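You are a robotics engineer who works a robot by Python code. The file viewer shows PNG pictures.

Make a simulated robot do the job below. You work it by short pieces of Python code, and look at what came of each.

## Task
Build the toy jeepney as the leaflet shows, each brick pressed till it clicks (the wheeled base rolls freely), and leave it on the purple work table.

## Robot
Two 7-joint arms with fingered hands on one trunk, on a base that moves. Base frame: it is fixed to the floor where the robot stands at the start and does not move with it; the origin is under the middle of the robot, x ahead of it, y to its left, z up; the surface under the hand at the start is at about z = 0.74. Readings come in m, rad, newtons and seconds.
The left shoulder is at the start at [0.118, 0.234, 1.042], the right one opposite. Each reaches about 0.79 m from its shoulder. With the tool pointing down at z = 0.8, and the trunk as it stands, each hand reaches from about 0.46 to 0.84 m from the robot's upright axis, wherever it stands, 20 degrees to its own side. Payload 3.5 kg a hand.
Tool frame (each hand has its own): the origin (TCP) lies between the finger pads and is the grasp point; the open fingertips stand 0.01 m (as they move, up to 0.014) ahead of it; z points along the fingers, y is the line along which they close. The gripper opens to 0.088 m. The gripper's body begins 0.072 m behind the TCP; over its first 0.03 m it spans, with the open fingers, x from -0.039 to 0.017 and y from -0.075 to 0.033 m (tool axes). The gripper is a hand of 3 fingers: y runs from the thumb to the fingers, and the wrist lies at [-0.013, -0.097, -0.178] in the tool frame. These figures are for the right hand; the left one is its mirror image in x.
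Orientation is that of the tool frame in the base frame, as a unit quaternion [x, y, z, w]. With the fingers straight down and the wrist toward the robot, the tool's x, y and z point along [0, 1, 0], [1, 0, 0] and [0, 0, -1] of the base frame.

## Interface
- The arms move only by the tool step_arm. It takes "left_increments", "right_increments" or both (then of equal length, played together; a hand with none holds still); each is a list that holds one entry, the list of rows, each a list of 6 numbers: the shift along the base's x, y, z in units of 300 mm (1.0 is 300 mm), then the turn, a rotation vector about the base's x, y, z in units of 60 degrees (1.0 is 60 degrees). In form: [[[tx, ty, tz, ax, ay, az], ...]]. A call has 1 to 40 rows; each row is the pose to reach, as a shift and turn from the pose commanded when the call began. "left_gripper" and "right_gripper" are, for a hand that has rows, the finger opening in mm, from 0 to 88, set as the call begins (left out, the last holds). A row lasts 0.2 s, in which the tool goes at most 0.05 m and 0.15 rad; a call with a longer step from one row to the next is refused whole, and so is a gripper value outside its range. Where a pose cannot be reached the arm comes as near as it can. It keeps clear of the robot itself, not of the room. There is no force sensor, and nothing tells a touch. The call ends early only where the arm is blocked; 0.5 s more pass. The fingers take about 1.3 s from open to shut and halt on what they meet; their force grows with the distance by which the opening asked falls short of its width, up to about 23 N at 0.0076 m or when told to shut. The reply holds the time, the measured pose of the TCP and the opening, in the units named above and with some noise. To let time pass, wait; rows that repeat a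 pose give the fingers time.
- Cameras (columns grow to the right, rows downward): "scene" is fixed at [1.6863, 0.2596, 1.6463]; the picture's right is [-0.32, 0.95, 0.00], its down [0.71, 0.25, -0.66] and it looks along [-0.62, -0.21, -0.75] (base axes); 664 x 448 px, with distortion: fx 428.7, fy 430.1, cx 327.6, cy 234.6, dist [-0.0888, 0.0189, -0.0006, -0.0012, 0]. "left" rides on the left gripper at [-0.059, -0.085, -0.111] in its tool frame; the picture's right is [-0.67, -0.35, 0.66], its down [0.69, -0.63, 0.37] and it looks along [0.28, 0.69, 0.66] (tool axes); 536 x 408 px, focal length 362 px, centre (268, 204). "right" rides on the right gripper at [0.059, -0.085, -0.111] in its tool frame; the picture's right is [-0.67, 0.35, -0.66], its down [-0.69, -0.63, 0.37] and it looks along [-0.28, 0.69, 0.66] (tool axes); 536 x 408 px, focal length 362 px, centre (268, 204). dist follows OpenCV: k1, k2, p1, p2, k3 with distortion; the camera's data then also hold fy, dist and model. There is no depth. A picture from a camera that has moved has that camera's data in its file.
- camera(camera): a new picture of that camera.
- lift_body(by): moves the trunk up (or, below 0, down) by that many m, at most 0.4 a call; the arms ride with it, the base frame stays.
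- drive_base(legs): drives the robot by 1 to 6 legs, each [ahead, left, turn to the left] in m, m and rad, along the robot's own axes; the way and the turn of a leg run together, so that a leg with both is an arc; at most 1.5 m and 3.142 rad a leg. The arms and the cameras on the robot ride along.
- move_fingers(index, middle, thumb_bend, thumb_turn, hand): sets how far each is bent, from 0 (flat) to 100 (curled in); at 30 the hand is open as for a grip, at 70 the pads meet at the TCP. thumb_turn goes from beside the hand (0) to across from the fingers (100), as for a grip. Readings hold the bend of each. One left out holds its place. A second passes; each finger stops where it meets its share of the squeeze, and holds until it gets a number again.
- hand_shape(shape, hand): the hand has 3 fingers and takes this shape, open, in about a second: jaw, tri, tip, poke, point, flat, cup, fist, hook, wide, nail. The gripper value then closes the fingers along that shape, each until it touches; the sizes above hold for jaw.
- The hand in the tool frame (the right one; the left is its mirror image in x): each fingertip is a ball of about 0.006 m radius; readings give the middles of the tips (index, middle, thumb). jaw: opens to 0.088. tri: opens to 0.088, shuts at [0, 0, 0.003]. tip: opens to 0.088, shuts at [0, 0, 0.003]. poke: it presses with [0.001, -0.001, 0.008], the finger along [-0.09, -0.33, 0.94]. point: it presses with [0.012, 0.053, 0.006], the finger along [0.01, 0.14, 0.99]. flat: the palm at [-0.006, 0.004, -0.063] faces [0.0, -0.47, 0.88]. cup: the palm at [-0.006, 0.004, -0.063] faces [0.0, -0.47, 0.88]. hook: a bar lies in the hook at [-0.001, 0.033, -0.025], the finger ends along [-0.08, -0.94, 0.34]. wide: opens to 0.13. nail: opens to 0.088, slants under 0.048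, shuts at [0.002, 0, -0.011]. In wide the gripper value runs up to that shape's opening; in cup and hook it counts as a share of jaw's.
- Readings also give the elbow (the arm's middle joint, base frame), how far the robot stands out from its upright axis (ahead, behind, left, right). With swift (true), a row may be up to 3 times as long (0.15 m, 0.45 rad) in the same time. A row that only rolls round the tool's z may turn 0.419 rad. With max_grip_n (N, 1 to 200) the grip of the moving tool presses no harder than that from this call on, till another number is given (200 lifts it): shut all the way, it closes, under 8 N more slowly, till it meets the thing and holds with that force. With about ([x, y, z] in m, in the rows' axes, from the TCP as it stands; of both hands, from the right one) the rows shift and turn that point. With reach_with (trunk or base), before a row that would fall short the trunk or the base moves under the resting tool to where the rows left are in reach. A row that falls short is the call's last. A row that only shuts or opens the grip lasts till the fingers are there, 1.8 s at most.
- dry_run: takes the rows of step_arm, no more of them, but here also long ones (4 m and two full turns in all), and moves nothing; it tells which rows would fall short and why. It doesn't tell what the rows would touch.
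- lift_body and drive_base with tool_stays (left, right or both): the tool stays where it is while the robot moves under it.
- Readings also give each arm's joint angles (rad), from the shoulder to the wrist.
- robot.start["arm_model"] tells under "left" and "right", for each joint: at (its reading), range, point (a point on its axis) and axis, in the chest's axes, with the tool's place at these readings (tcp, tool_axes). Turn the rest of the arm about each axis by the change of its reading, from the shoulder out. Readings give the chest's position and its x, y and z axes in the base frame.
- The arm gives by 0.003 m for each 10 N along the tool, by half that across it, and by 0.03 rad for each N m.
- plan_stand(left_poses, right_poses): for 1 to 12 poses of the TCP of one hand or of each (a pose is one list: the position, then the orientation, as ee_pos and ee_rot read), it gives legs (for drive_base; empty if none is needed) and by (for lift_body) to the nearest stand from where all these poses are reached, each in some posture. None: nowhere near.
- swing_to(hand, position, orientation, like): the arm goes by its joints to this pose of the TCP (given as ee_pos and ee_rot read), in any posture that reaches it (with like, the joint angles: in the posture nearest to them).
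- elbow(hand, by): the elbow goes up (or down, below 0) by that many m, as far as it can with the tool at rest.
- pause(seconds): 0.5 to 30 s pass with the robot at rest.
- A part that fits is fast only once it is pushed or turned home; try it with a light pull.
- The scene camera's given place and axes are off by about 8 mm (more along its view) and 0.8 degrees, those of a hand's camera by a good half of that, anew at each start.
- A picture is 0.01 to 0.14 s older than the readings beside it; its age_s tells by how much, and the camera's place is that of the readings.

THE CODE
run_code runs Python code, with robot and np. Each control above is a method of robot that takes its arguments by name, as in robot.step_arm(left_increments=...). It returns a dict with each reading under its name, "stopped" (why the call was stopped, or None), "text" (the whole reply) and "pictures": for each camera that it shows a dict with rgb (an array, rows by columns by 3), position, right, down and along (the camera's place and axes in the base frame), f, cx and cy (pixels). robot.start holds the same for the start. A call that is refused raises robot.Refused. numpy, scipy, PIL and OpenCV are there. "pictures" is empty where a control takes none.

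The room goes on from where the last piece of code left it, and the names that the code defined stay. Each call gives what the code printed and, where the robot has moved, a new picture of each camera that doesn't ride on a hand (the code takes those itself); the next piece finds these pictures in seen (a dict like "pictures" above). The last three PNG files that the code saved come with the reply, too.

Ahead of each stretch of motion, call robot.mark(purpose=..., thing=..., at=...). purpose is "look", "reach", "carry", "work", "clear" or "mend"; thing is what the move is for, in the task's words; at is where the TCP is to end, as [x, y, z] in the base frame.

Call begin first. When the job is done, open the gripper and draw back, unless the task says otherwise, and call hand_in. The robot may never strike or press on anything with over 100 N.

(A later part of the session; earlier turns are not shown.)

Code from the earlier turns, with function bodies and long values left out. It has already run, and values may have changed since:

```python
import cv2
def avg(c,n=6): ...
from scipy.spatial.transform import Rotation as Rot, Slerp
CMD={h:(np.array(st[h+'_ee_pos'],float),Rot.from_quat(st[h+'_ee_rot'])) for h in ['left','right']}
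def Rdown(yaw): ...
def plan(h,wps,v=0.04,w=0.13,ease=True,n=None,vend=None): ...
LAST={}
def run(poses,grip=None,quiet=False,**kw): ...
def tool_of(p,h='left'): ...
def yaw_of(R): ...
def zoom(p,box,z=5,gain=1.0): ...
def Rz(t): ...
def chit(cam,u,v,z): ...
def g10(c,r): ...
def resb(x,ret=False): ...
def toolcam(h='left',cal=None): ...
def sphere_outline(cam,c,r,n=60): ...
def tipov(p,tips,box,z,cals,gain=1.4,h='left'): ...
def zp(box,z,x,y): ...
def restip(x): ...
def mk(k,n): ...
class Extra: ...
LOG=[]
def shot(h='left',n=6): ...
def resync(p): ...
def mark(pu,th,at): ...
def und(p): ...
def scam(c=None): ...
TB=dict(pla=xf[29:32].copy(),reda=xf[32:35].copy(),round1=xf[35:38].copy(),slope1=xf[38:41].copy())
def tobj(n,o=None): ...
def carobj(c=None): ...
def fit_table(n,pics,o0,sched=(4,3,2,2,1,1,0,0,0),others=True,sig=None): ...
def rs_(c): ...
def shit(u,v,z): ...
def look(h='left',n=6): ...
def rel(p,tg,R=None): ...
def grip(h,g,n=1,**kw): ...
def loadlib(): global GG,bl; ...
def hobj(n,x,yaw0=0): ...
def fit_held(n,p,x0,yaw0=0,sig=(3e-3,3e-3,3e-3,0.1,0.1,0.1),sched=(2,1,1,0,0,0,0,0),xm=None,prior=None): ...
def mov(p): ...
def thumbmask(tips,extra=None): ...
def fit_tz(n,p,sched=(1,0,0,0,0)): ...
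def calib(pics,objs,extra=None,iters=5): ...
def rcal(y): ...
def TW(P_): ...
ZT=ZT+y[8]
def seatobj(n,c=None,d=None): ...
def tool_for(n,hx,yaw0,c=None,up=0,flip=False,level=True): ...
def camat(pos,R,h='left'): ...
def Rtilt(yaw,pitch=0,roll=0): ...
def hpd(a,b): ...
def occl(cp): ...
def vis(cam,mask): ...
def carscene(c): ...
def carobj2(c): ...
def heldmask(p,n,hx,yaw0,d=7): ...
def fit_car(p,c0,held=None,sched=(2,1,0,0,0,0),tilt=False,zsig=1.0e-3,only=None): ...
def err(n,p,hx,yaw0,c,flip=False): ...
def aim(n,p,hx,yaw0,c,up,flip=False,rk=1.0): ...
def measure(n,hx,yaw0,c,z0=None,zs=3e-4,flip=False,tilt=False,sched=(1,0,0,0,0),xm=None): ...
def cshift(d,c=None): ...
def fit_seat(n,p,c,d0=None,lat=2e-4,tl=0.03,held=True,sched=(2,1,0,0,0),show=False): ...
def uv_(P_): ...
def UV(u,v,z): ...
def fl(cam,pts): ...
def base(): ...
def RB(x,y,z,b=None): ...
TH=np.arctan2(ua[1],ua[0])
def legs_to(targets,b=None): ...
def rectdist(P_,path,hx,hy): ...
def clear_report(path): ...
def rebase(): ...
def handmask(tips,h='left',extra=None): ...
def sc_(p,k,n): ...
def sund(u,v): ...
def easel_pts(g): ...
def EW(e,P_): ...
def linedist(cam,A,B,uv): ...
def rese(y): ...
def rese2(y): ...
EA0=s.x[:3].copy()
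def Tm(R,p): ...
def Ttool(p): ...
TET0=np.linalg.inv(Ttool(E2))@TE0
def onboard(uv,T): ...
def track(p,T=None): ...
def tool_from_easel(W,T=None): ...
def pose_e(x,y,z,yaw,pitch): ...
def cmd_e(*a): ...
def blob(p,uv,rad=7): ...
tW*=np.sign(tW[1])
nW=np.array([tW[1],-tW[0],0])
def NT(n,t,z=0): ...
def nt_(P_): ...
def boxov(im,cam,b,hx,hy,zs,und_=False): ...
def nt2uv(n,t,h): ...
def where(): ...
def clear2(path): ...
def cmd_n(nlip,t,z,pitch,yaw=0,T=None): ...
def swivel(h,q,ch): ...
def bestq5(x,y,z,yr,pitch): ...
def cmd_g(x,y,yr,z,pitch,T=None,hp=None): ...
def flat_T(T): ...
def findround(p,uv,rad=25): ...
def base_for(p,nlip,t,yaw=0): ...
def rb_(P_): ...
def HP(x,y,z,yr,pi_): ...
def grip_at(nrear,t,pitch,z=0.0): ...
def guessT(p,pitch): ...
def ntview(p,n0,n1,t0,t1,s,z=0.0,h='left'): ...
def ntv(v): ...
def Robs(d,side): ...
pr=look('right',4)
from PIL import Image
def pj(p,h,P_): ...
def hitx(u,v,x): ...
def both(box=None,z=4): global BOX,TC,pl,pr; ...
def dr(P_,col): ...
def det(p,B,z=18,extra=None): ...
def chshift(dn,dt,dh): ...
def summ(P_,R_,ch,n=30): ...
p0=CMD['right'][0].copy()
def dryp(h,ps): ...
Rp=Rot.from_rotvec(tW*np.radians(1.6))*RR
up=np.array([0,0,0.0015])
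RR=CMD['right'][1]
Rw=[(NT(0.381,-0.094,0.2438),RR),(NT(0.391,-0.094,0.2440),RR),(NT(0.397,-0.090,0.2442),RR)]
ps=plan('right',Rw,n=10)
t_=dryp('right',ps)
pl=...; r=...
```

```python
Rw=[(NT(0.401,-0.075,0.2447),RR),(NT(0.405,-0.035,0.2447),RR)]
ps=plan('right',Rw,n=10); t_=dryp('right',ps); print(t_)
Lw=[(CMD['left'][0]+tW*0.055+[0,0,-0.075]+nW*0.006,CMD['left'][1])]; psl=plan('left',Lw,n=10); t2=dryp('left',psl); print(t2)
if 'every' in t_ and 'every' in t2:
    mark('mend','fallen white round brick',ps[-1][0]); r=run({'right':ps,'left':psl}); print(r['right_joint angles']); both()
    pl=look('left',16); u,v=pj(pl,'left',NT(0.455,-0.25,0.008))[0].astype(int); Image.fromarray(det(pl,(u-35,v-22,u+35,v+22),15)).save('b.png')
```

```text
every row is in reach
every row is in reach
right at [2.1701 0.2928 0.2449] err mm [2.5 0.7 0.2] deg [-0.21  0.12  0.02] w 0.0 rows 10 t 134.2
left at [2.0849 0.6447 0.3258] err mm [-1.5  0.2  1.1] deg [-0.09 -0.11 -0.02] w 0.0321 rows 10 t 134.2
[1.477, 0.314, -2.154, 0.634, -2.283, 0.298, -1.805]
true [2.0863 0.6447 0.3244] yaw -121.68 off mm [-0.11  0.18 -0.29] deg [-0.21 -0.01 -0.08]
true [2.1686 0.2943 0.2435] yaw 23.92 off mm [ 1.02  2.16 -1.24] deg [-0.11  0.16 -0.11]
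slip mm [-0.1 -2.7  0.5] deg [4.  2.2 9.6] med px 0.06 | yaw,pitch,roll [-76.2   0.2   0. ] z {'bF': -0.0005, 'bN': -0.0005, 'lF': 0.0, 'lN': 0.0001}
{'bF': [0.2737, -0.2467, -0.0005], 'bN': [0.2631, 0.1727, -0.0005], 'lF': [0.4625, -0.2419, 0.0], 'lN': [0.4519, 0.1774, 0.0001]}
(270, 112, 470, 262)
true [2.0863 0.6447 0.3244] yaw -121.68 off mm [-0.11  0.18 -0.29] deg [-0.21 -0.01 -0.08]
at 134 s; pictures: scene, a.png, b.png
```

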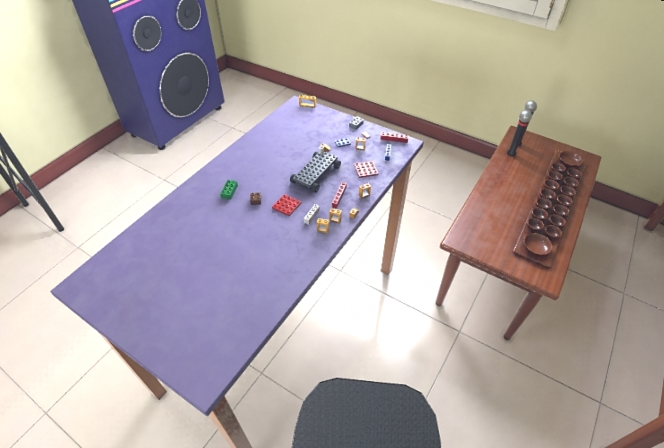

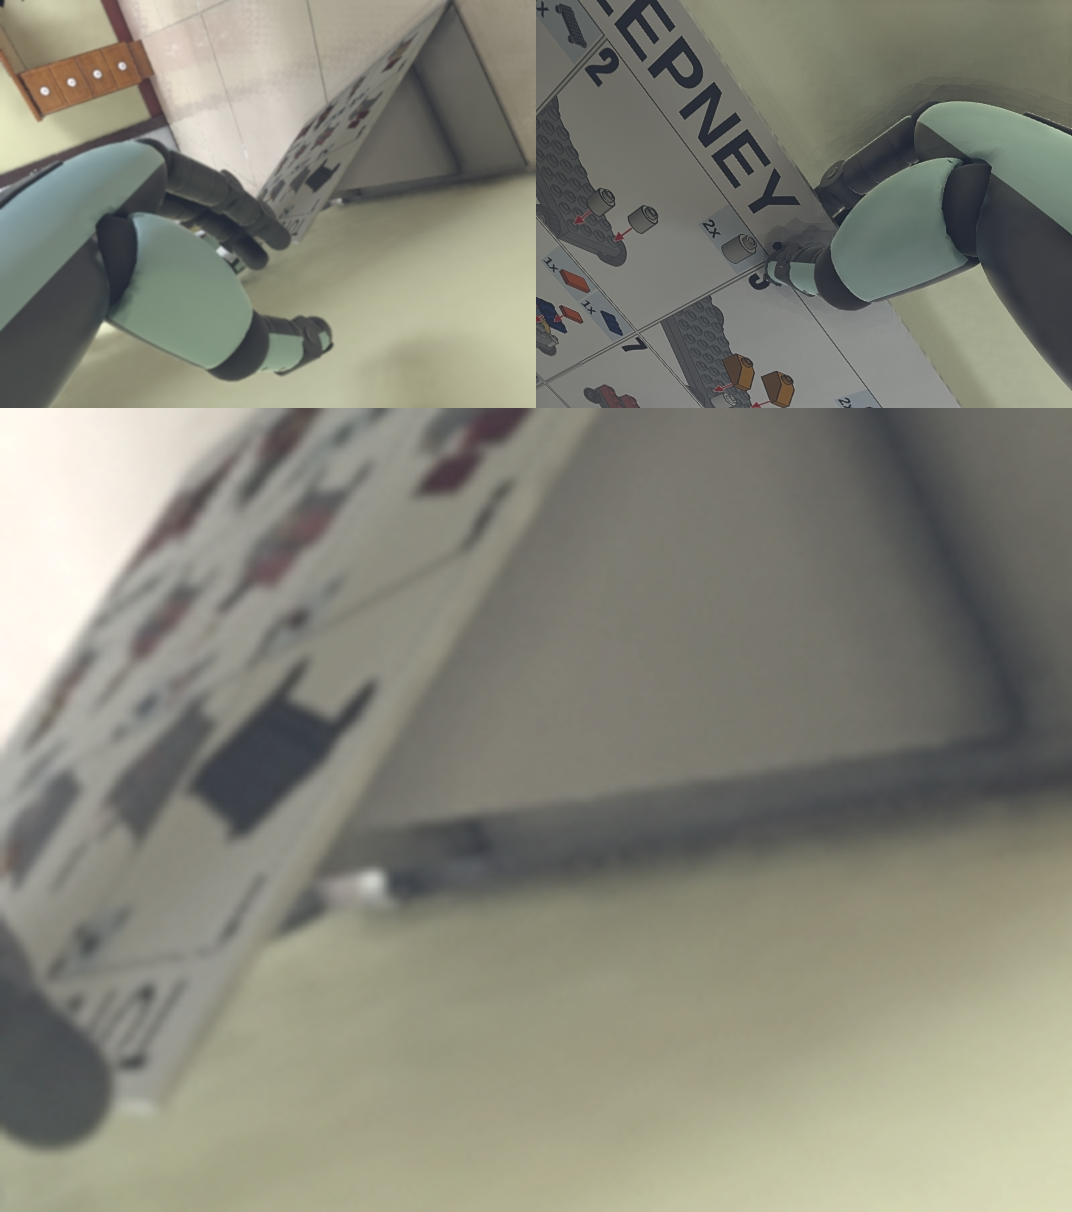

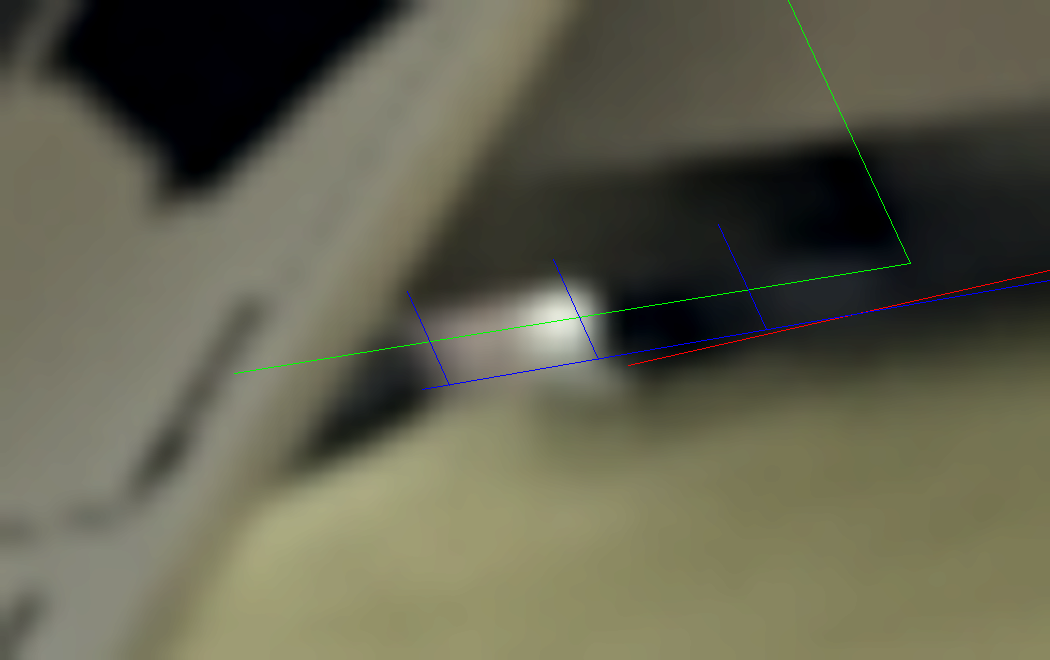

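```python
p0=CMD['right'][0].copy(); e_=p0-nW*0.0085+[0,0,0.0053]
ps=plan('right',[(e_,RR)],n=5); ps+=[ps[-1]]*7
mark('mend','fallen white round brick',e_); r=run({'right':ps}); both()
pl=look('left',16); u,v=pj(pl,'left',NT(0.455,-0.25,0.008))[0].astype(int); Image.fromarray(det(pl,(u-35,v-22,u+35,v+22),15)).save('b.png')
```

```text
right at [2.161  0.2915 0.2494] err mm [ 1.7  1.2 -0.6] deg [-0.01  0.    0.16] w 0.0 rows 12 t 136.7
true [2.0858 0.645  0.3244] yaw -121.66 off mm [-0.57  0.54 -0.36] deg [-0.16  0.03 -0.05]
true [2.1611 0.2912 0.2486] yaw 23.96 off mm [ 1.78  0.95 -1.42] deg [-0.07 -0.08 -0.06]
slip mm [-0.2 -2.7  0.6] deg [2.  2.  9.9] med px 0.05 | yaw,pitch,roll [-76.4   2.5  -0.1] z {'bF': -0.0005, 'bN': -0.0011, 'lF': 0.0077, 'lN': 0.0071}
{'bF': [0.2749, -0.2478, -0.0005], 'bN': [0.2657, 0.1716, -0.0011], 'lF': [0.4636, -0.2437, 0.0077], 'lN': [0.4544, 0.1757, 0.0071]}
(269, 112, 469, 262)
true [2.0858 0.645  0.3244] yaw -121.66 off mm [-0.57  0.54 -0.36] deg [-0.16  0.03 -0.05]
at 137 s; pictures: scene, a.png, b.png
```

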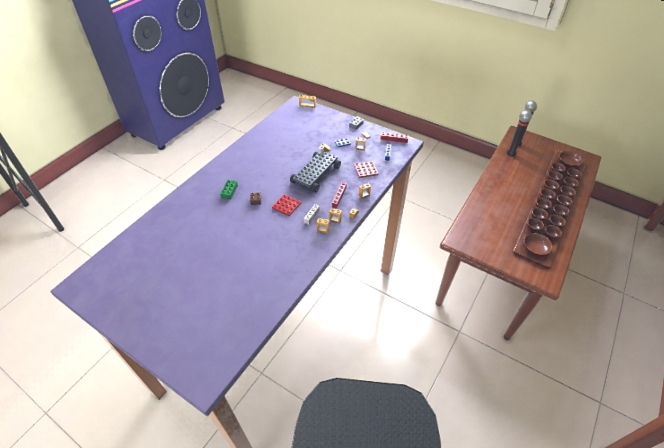

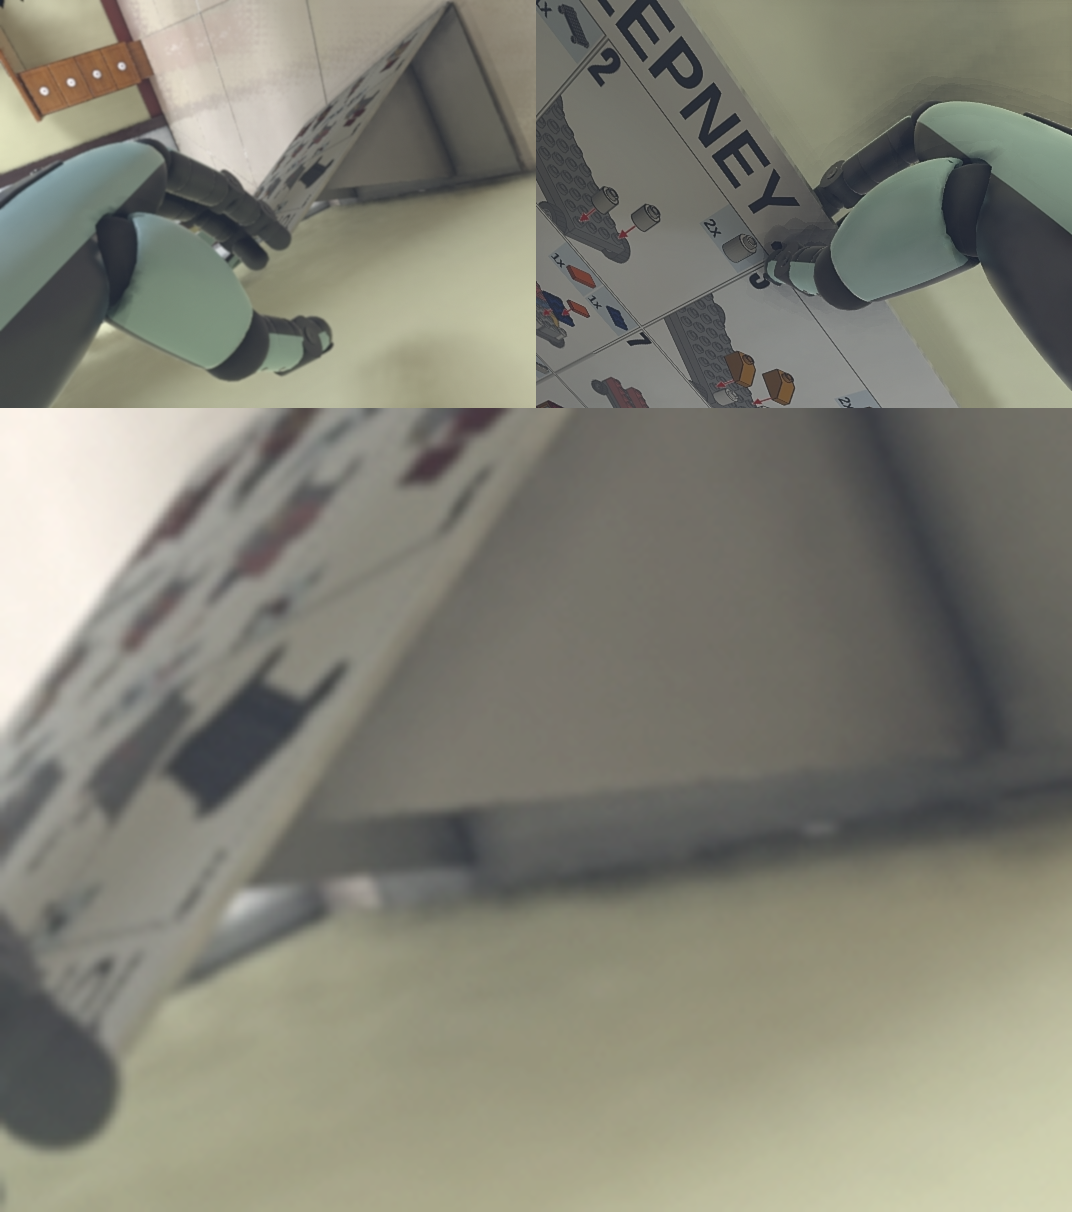

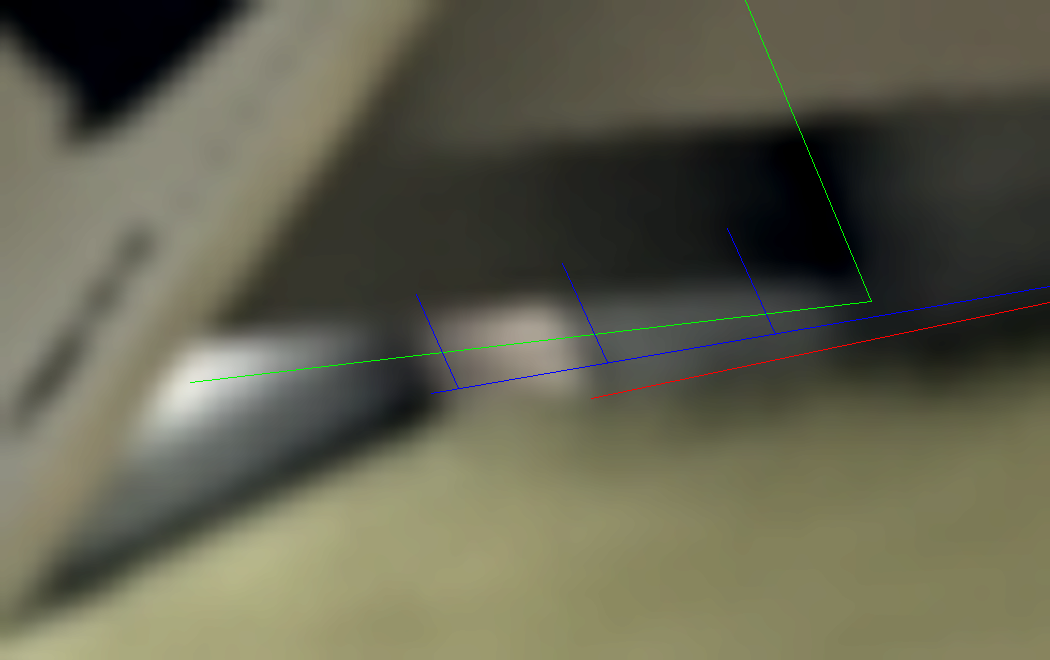

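```python
a=LOG[-1]['rgb']; prev=[p for p in LOG if p['h']=='left'][-3]['rgb']
Image.fromarray(np.hstack([cv2.resize(x[0:220,130:380],None,fx=3,fy=3,interpolation=cv2.INTER_CUBIC) for x in (prev,a)])).save('a.png')
p0=CMD['right'][0].copy()
def arc(th): th=np.radians(th); return np.array([0.139*np.cos(th)-0.244*np.sin(th),0.139*np.sin(th)+0.244*np.cos(th)])
def arcp(th): d=arc(th)-arc(2.5); return p0+nW*d[0]+[0,0,d[1]+0.0004*(th-2.5)*0.3]
for dp in (0,5,10):
  for dy in (0,-6):
    Rf=lambda k: Rot.from_rotvec([0,0,np.radians(dy*k)])*Rot.from_rotvec(tW*np.radians(dp*k))*RR
    ps=[(arcp(th),Rf((th-2.5)/17.5)) for th in (4,7,10,13,16,19,21)]+[(arcp(21)+[0,0,z],Rf(1)) for z in (0.02,0.04,0.06)]
    print(dp,dy,dryp('right',ps))
print(LAST['r']['right_joint angles'])
```

```text
0 0 right hand would fall short: row 4, 5, 6, 7, 8, 9, 10 (row 4: joint 5 at its end (1 is at the shoulder); short by 0.008 m and 0.0 rad; another posture of the arm reaches the last pose; with reach_with the robot looks for a place f
0 -6 right hand would fall short: row 4, 5, 6, 7, 8, 9, 10 (row 4: joint 5 at its end (1 is at the shoulder); short by 0.006 m and 0.0 rad; another posture of the arm reaches the last pose; with reach_with the robot looks for a place f
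5 0 every row is in reach
5 -6 every row is in reach
10 0 every row is in reach
10 -6 every row is in reach
[1.489, 0.377, -2.098, 0.77, -2.517, 0.374, -1.662]
at 137 s; pictures: scene, a.png
```

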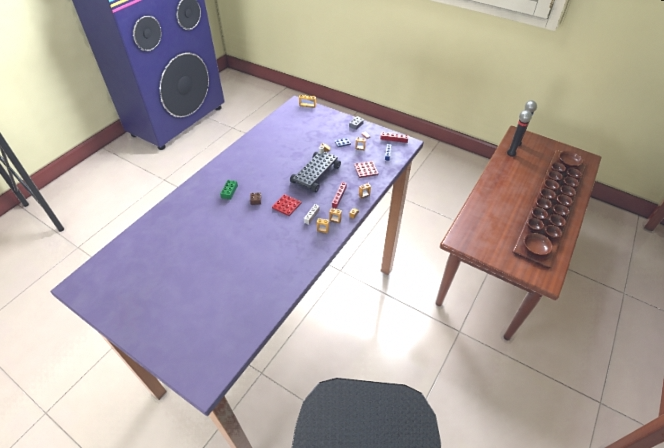

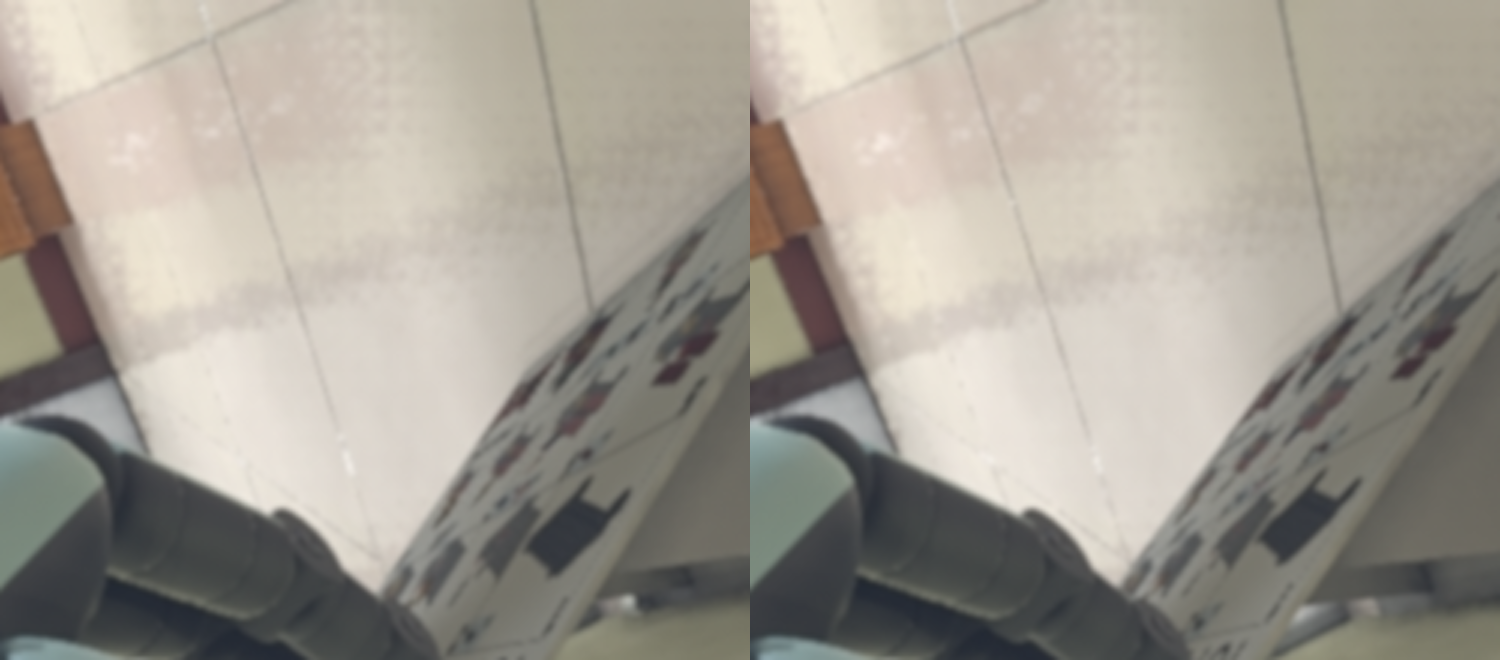

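```python
Rf=lambda k,ro=0: Rot.from_rotvec(nW*np.radians(-ro))*Rot.from_rotvec(tW*np.radians(7*k))*RR
ps=[(arcp(th),Rf((th-2.5)/18.5)) for th in (3.5,5.5,8,10.5,13,15.5,18,20)]+[(arcp(21.5)+[0,0,z]-nW*z*0.15,Rf(1,ro)) for z,ro in ((0.005,0.5),(0.016,1.5),(0.032,3),(0.05,4.5),(0.068,5.5),(0.082,6),(0.088,6))]
t_=dryp('right',ps); print(t_)
if 'every' in t_:
    mark('mend','fallen white round brick',ps[-1][0]); r=run({'right':ps}); print(r['right_joint angles'])
    pr=look('right',2); TC=guessT(pr,19); TC=track(pr,TC); both()
```

```text
every row is in reach
right at [2.0628 0.2697 0.3674] err mm [ 2.7  1.1 -1. ] deg [ 0.14 -0.23 -0.05] w 0.0 rows 15 t 140.8
[1.799, 0.681, -2.145, 1.709, -2.761, 0.963, -1.555]
true [2.0611 0.2715 0.3674] yaw 22.28 off mm [ 1.    2.81 -1.02] deg [ 0.1  -0.29 -0.18]
slip mm [-0.7 -4.   1.5] deg [-16.5   3.1   4.1] med px 0.06 | yaw,pitch,roll [-70.7  13.4  -2.1] z {'bF': 0.1063, 'bN': 0.0916, 'lF': 0.1502, 'lN': 0.1354}
true [2.0859 0.6451 0.3243] yaw -121.67 off mm [-0.48  0.55 -0.41] deg [-0.14  0.04 -0.05]
true [2.0611 0.2715 0.3674] yaw 22.28 off mm [ 1.    2.81 -1.02] deg [ 0.1  -0.29 -0.18]
slip mm [-0.7 -4.   1.5] deg [-16.5   3.1   4.1] med px 0.06 | yaw,pitch,roll [-70.7  13.4  -2.1] z {'bF': 0.1063, 'bN': 0.0916, 'lF': 0.1502, 'lN': 0.1354}
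{'bF': [0.2421, -0.2601, 0.1063], 'bN': [0.1943, 0.1564, 0.0916], 'lF': [0.4245, -0.2376, 0.1502], 'lN': [0.3767, 0.1789, 0.1354]}
(271, 112, 471, 262)
at 141 s; pictures: scene, a.png
```

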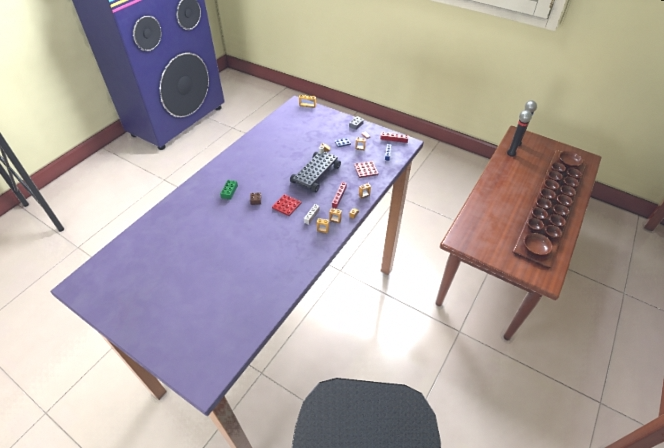

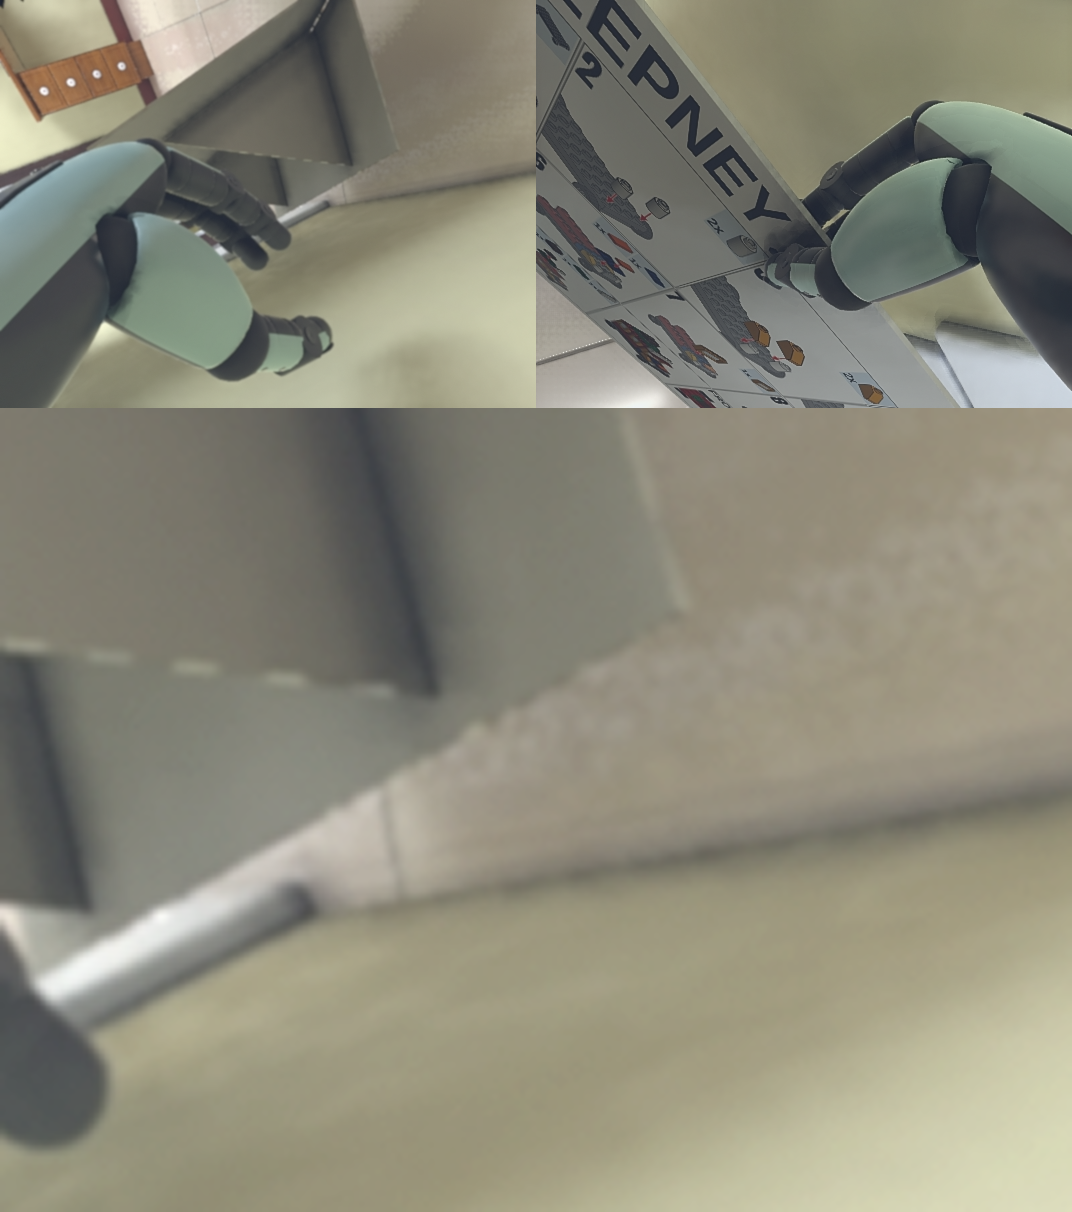

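```python
print(uv_(np.r_[base()[:2],0]),np.degrees(base()[2]-TH)); print(rb_(CMD['right'][0]),rb_(CMD['left'][0]))
print('EA0',EA0); print('TET0',TET0.round(3))
for i,p in enumerate(LOG):
    if p['h']=='right': print(i,uv_(p['pos']),round(yaw_of(p['R']),1),end=' | ')
```

```text
[1.4304 0.6512 0.    ] 26.438195528447608
[ 0.4996 -0.1233  0.3684] [0.6055 0.2383 0.3247]
EA0 [ 0.5713 -0.3813 -0.2468]
TET0 [[-1.    -0.004  0.002  0.   ]
 [-0.005  0.965 -0.262 -0.067]
 [-0.001 -0.262 -0.965  0.273]
 [ 0.     0.     0.     1.   ]]
23 [ 0.3083 -0.5444  1.0755] -52.7 | 25 [ 0.7009 -0.1016  1.0937] 89.5 | 26 [ 0.7009 -0.1016  1.0937] 89.5 | 28 [ 0.6471 -0.0688  1.0342] 76.1 | 29 [ 0.6475 -0.0942  0.9852] 76.1 | 30 [ 0.6473 -0.0938  0.9847] 76.2 | 31 [ 0.6475 -0.1707  1.0109] 76.3 | 32 [ 0.6467 -0.1805  1.098 ] 76.2 | 34 [1.7399 0.3567 1.0974] 89.9 | 35 [1.7399 0.3567 1.0974] 89.9 | 39 [1.5639 0.6594 1.0974] -2.3 | 40 [1.5639 0.6594 1.0974] -2.3 | 43 [1.5619 0.6592 0.9748] -2.3 | 44 [1.5619 0.6592 0.9748] -2.3 | 45 [1.481  0.7419 0.3013] -14.0 | 47 [1.5522 0.7323 0.2457] -15.9 | 49 [1.7051 0.7239 0.2425] 4.7 | 51 [1.719  0.5899 0.287 ] 16.9 | 53 [1.724  0.5856 0.2488] 18.0 | 55 [1.7297 0.589  0.2454] 17.7 | 57 [1.88   0.6921 0.2473] 18.7 | 58 [1.88   0.6921 0.2473] 18.7 | 62 [2.0397 0.6251 0.2484] 18.7 | 63 [2.0397 0.6251 0.2484] 18.7 | 65 [2.0397 0.6251 0.2484] 18.7 | 67 [2.0548 0.6486 0.2447] 23.5 | 69 [2.0802 0.6756 0.243 ] 23.4 | 72 [2.0919 0.6682 0.2445] 23.7 | 75 [2.0916 0.6683 0.2444] 23.7 | 77 [2.0916 0.6683 0.2444] 23.7 | 79 [2.0289 0.7461 0.2476] 23.8 | 81 [2.0293 0.7455 0.2491] 24.0 | 83 [2.0293 0.7455 0.2491] 24.0 | 86 [2.0485 0.7598 0.243 ] 23.9 | 89 [2.0318 0.8146 0.2435] 23.9 | 92 [2.0252 0.8098 0.2486] 24.0 | 94 [1.9331 0.7662 0.3674] 22.3 | 96 [1.9331 0.7662 0.3674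] 22.3 |
at 141 s; pictures: none, as the robot has not moved
```

```python
L,path=legs_to([nt2uv(-0.345,0.125,0)]); print(L); clear2(path)
mark('mend','fallen white round brick',NT(0.155,0.004,0.49))
r=robot.drive_base(legs=L); LAST['r']=r; where(); print(r['text'][-60:])
pa=shot('left',4)
r=robot.lift_body(by=0.125); LAST['r']=r; print(r['text'][-330:],r['stopped'],r['right_joint angles'])
rebase(); pl=look('left',6); pr=look('right',4); TC=track(pr,TC)
Image.fromarray(np.vstack([np.hstack([pa['rgb'],pl['rgb']]),np.hstack([pr['rgb'],pr['rgb']*0])])).save('a.png')
```

```text
[[-0.1397543242707745, 0.03675870005383275, -0.00014743780166709408]]
legs 0.138 top 0.114 brick -0.042
robot n,t [-0.3502  0.1235] hd -0.4 t 142.7 None
5143], [-0.2103, 0.9776, -0.0005], [0.5027, 0.1085, 0.8576]]
 [1.8412, 0.1052, 0.926]
trunk travel left (down, up): [-0.127, 0.328]
robot x, y, heading: [1.3961, 0.2859, 0.207]
stands out: [0.685, 0.241, 0.441, 0.35]
chest position: [1.4593, 0.3021, 1.0398]
chest axes: [[0.9373, 0.2015, -0.2845], [-0.2103, 0.9776, -0.0005], [0.2781, 0.0603, 0.9587]]
the left hand was carried 0.052 m aside None [1.478, 0.476, -2.114, 1.267, -2.447, 0.716, -1.798]
left [1.7729 1.1279 0.5955] -119.5
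right [1.7942 0.7373 0.489 ] 22.3
true [1.9941 0.6611 0.5955] yaw -119.47 off mm [0. 0. 0.] deg [ 0. -0. -0.]
true [1.9194 0.2773 0.489 ] yaw 22.27 off mm [-0.  0.  0.] deg [0. 0. 0.]
slip mm [-1.1 -3.8  1.3] deg [-16.8   1.8  -1. ] med px 0.06 | yaw,pitch,roll [-65.2  13.1  -2.6] z {'bF': 0.2307, 'bN': 0.2118, 'lF': 0.2733, 'lN': 0.2545}
at 145 s; pictures: scene, a.png
```

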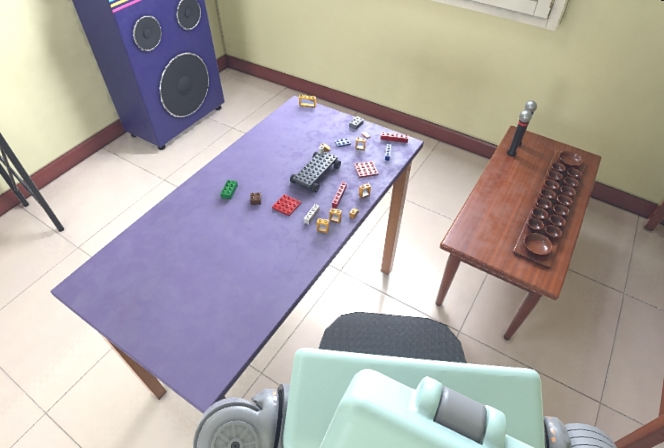

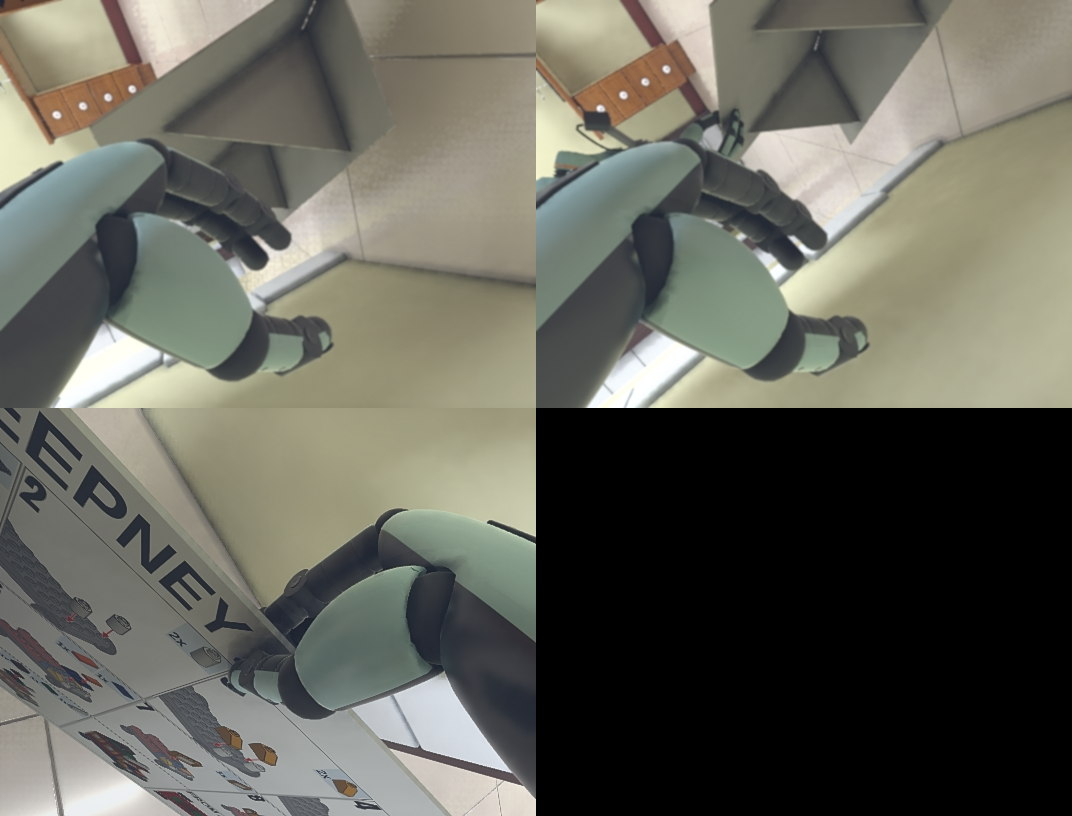

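```python
hd=np.degrees(base()[2]); print(rb_(CMD['right'][0]),rb_(CMD['left'][0]),uv_(np.r_[base()[:2],0]))
print('right now rel',(Rdown(hd).inv()*CMD['right'][1]).as_euler('zxy',degrees=True).round(1))
def RRo(yr,pi_,ro): 
    a=np.radians(hd+yr); return Rot.from_rotvec(np.array([np.cos(a),np.sin(a),0])*np.radians(-ro))*Rtilt(hd+yr,pi_)
Rw=[(RB(0.54,-0.13,0.70),RRo(2,-14,6)),(RB(0.53,-0.13,0.92),RRo(-3,-6,6)),(RB(0.49,-0.12,1.098),RRo(-5,0,6))]
Lw=[(RB(0.54,0.35,0.78),Rot.from_rotvec(0.5*(Rtilt(hd-20,0)*CMD['left'][1].inv()).as_rotvec())*CMD['left'][1]),(RB(0.44,0.36,1.02),Rtilt(hd-20,0))]
psr=plan('right',Rw,v=0.036); psl=plan('left',Lw,n=len(psr)); print(len(psr)); print(dryp('right',psr)); print(dryp('left',psl))
print(max((b[1]*a[1].inv()).magnitude() for a,b in zip(psl,psl[1:])))
```

```text
[ 0.5103 -0.116   0.489 ] [0.6623 0.2443 0.5955] [1.2845 0.618  0.    ]
right now rel [-12.5  17.6  -8.4]
19
every row is in reach
every row is in reach
0.13051486388886102
at 145 s; pictures: scene
```

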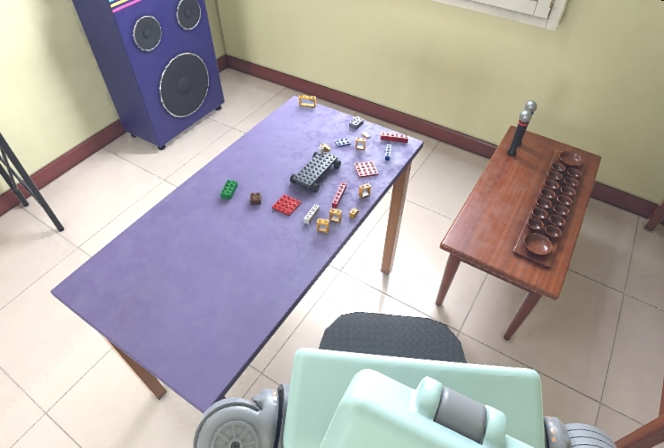

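```python
mark('mend','fallen white round brick',psr[-1][0]); r=run({'right':psr,'left':psl}); print(r['right_joint angles'],r['left_joint angles'],r['stands out'],rb_(np.array(r['right_elbow'])),rb_(np.array(r['left_elbow'])))
pl=look('left',3); pr=look('right',3); TC=guessT(pr,18); TC=track(pr,TC); TC=track(pr,TC)
print({k:rb_(v).tolist() for k,v in pr['EP'].items()})
Image.fromarray(np.hstack([pl['rgb'],pr['rgb']])).save('a.png')
L,path=legs_to([(1.42,0.66,-60),(1.67,0.55,-130),(1.79,0.20,-168),(1.76,-0.20,-180)]); print(np.round(L,3)); clear2(path); clear_report(path)
```

```text
right at [1.9001 0.2693 1.1012] err mm [-0.2  0.1  3.2] deg [-0.1   0.12  0.2 ] w 0.0 rows 19 t 149.7
left at [1.7464 0.7312 1.0256] err mm [-6.3  2.6  5.6] deg [ 0.18  0.31 -0.21] w 0.0321 rows 19 t 149.7
[2.704, 1.173, -1.74, 1.981, -1.97, 1.777, -2.356] [-0.031, 1.679, 0.88, 2.084, 2.281, -1.648, 0.771] [0.521, 0.241, 0.606, 0.442] [ 0.2776 -0.3748  1.2705] [0.1255 0.5395 1.0768]
true [1.7493 0.7281 1.0242] yaw -8.28 off mm [-3.4  -0.5   4.17] deg [ 0.05  0.36 -0.14]
true [1.8984 0.2696 1.0997] yaw 6.92 off mm [-1.9   0.44  1.71] deg [0.07 0.3  0.06]
slip mm [ 0.8 -2.7  1. ] deg [-4.2  3.5 10.2] med px 0.03 | yaw,pitch,roll [-92.7  19.7  -2.2] z {'bF': 0.8311, 'bN': 0.8159, 'lF': 0.8949, 'lN': 0.8797}
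slip mm [ 0.8 -2.7  1. ] deg [-4.2  3.5 10.2] med px 0.03 | yaw,pitch,roll [-92.7  19.7  -2.2] z {'bF': 0.8311, 'bN': 0.8159, 'lF': 0.8949, 'lN': 0.8797}
{'bF': [0.3837, -0.3178, 0.8311], 'bN': [0.494, 0.0866, 0.8159], 'lF': [0.5558, -0.3624, 0.8949], 'lN': [0.6662, 0.042, 0.8797], 'tF': [0.438, -0.3214, 1.1298], 'tN': [0.5484, 0.083, 1.1147]}
[[ 0.13   0.088 -1.501]
 [ 0.094  0.276 -1.222]
 [ 0.079  0.369 -0.663]
 [ 0.072  0.395 -0.209]]
legs 0.066 top 0.11 brick -0.178
legs 0.061 top edge 0.099 vmin -0.2 umin 1.28
at 150 s; pictures: scene, a.png
```

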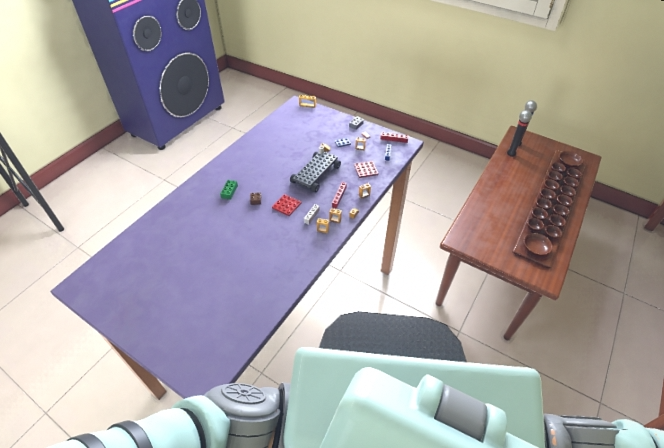

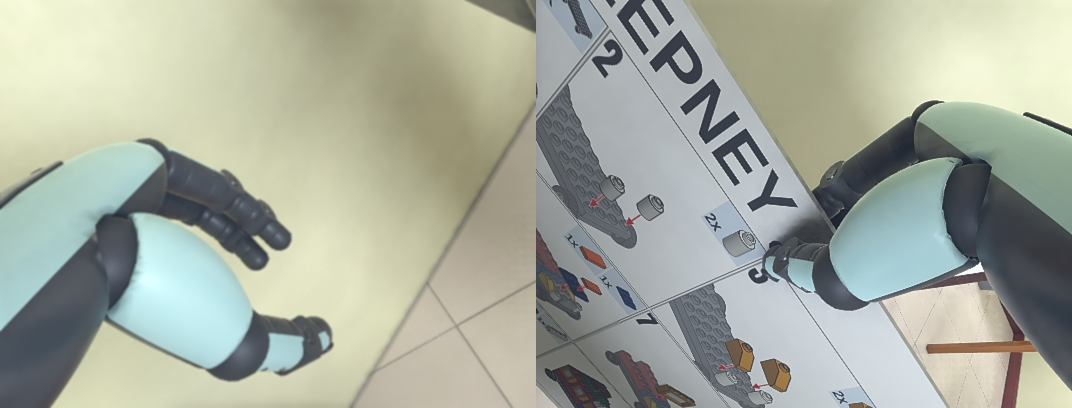

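```python
def wallclr(path,pts):
    m=-9
    for u,v,h in path:
        for x,y in pts:
            q=np.array([u,v])+Rz(h)[:2,:2]@[x,y]; m=max(m,nt_(UV(q[0],q[1],0))[0])
    return round(0.461-m,3)
PT=[(0.125,0.61),(0.52,0.42),(0.67,0.04),(0.56,-0.37),(0.28,-0.45),(-0.24,0.18),(-0.24,-0.18)]
L,path=legs_to([(1.36,0.66,-65),(1.66,0.56,-132),(1.80,0.22,-160),(1.79,-0.11,-165)]); print(np.round(L,3)); clear2(path); clear_report(path); print('wall',wallclr(path,PT))
Rc=CMD['right'][1]
ps=plan('right',[(RB(0.43,-0.105,1.03),Rc),(RB(0.50,-0.125,0.985),Rc)]); print(dryp('right',ps))
```

```text
[[ 0.064  0.073 -1.588]
 [ 0.058  0.33  -1.169]
 [ 0.075  0.364 -0.489]
 [ 0.109  0.312 -0.087]]
legs 0.085 top 0.106 brick -0.179
legs 0.06 top edge 0.095 vmin -0.11 umin 1.28
wall 0.102
every row is in reach
at 150 s; pictures: scene
```

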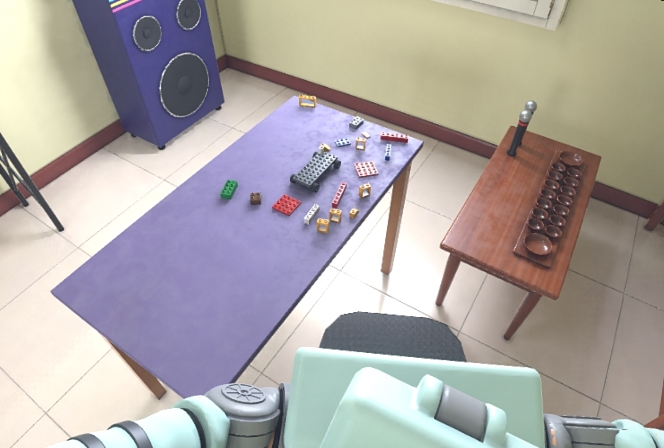

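```python
mark('mend','fallen white round brick',UV(1.285,-0.12,1.098))
r=robot.drive_base(legs=L); LAST['r']=r; print(r['stopped'],r['text'][-80:],uv_(np.r_[base()[:2],0]),np.degrees(base()[2]-TH))
rebase(); pl=look('left',3); pr=look('right',3); TC=track(pr,TC); print({k:uv_(v).tolist() for k,v in pr['EP'].items()})
sc=avg('scene',6); Image.fromarray(np.vstack([np.hstack([pl['rgb'],pr['rgb']]),cv2.resize(sc['rgb'][200:448,0:357],(1072,744),interpolation=cv2.INTER_CUBIC)])).save('a.png')
```

```text
None .9588, 0.0289, -0.2827], [-0.0299, -0.9996, -0.0007], [-0.2826, 0.0078, 0.9592]] [ 1.7489 -0.1127  0.    ] 192.1375898802817
left [ 1.4075 -0.5631  1.0241] 157.9
right [ 1.2501 -0.1016  1.1001] 173.1
true [ 1.2273 -0.8892  1.0241] yaw 157.95 off mm [0. 0. 0.] deg [0. 0. 0.]
true [ 1.1873 -0.4034  1.1001] yaw 173.10 off mm [0. 0. 0.] deg [0. 0. 0.]
slip mm [-0.8 -1.8  0.8] deg [-2.2  4.3  6.8] med px 0.02 | yaw,pitch,roll [76.7 17.9 -1.7] z {'bF': 0.8317, 'bN': 0.8198, 'lF': 0.8897, 'lN': 0.8778}
{'bF': [1.3055, 0.117, 0.8317], 'bN': [1.3075, -0.3024, 0.8198], 'lF': [1.1257, 0.1145, 0.8897], 'lN': [1.1276, -0.3049, 0.8778], 'tF': [1.2424, 0.1083, 1.1286], 'tN': [1.2444, -0.3111, 1.1168]}
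at 161 s; pictures: scene, a.png
```

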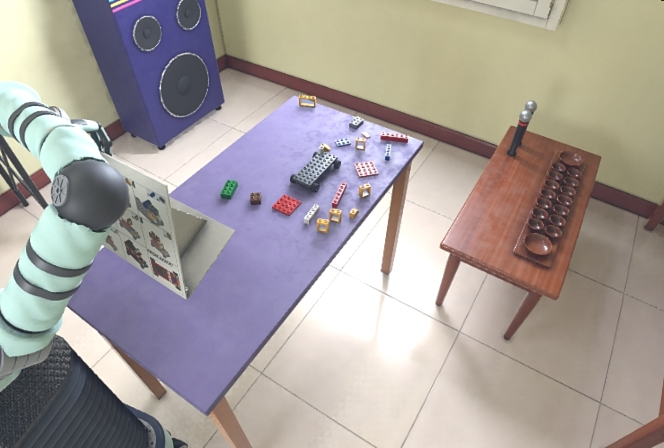

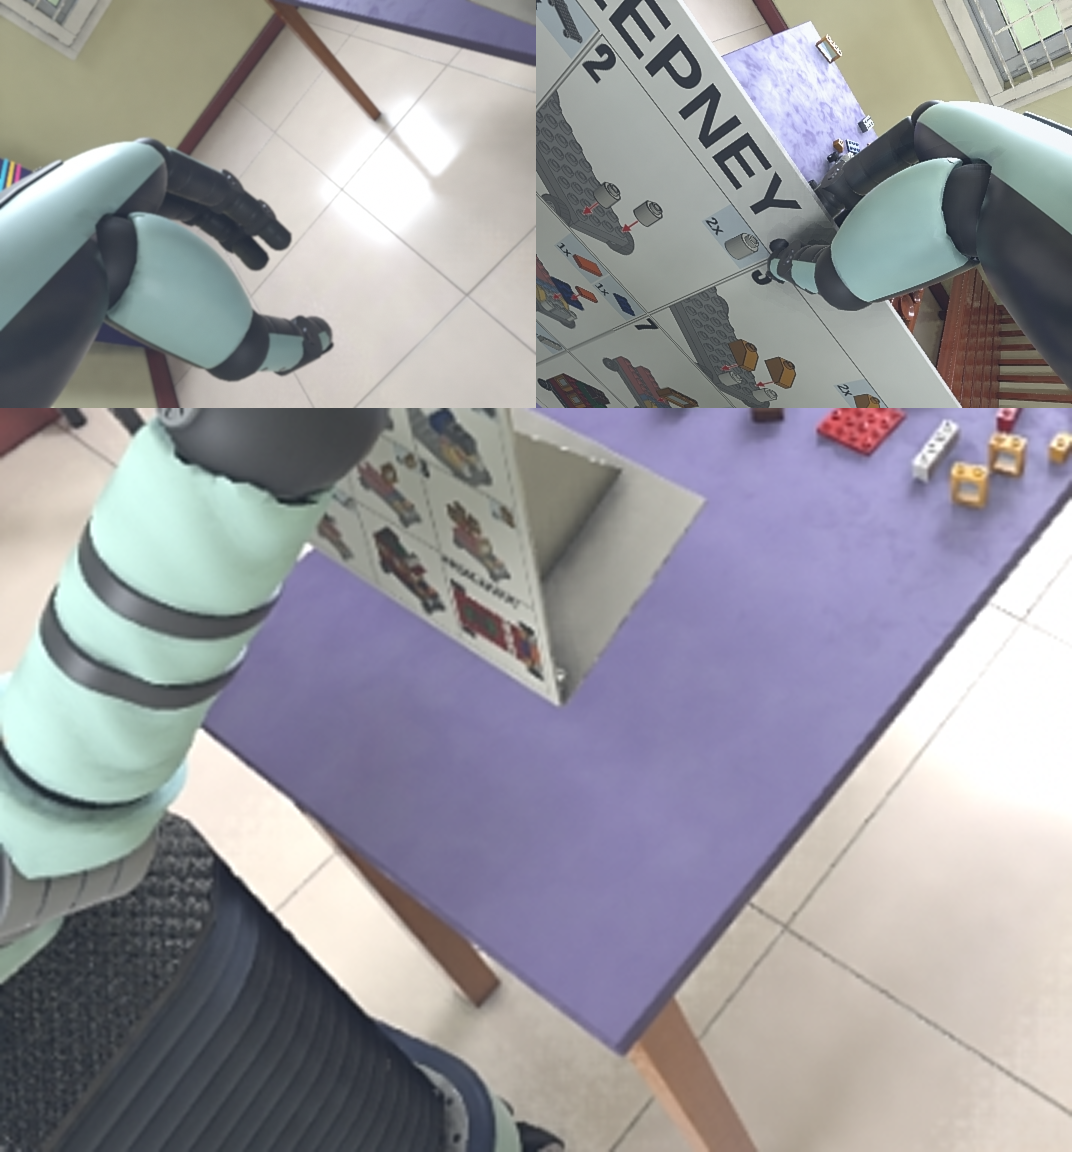

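```python
sc=avg('scene',16)
B=(170,275,205,305); im=zoom(sc,B,26,1.0); Image.fromarray(im).save('a.png')
for px in [(208,414),(68,306),(423,141),(296,96)]: print(px,uv_(shit(px[0],px[1],ZT)))
print({k:uv_(np.array([v[0],v[1],0]))[:2].round(3).tolist()+[round(np.degrees(v[2]-TH))] for k,v in TB.items()})
```

```text
(208, 414) [1.4557 0.2929 0.7396]
(68, 306) [ 1.4606 -0.1893  0.7396]
(423, 141) [0.3642 0.2766 0.7396]
(296, 96) [ 0.3667 -0.2672  0.7396]
{'pla': [0.607, 0.184, 46], 'reda': [0.761, 0.178, 14], 'round1': [0.649, 0.246, 14], 'slope1': [0.592, 0.015, 115], 'slope2': [0.798, 0.253, 182], 'w2': [0.711, 0.238, 146], 'w3': [0.847, 0.22, 104], 'w4': [0.898, 0.211, 110], 'plb': [0.875, 0.065, 1], 'white': [0.872, 0.154, 5], 'brown': [0.909, -0.024, 39], 'green': [0.922, -0.119, 21], 'round2': [0.397, 0.092, 14], 'grey': [0.409, 0.033, -3], 'blue': [0.499, 0.206, 24], 'redb': [0.413, 0.188, 112], 'bplate': [0.527, 0.048, 144], 'tile': [0.446, 0.094, 66], 'w1': [0.519, 0.112, 112], 'screen': [0.398, -0.185, 110]}
at 161 s; pictures: a.png
```

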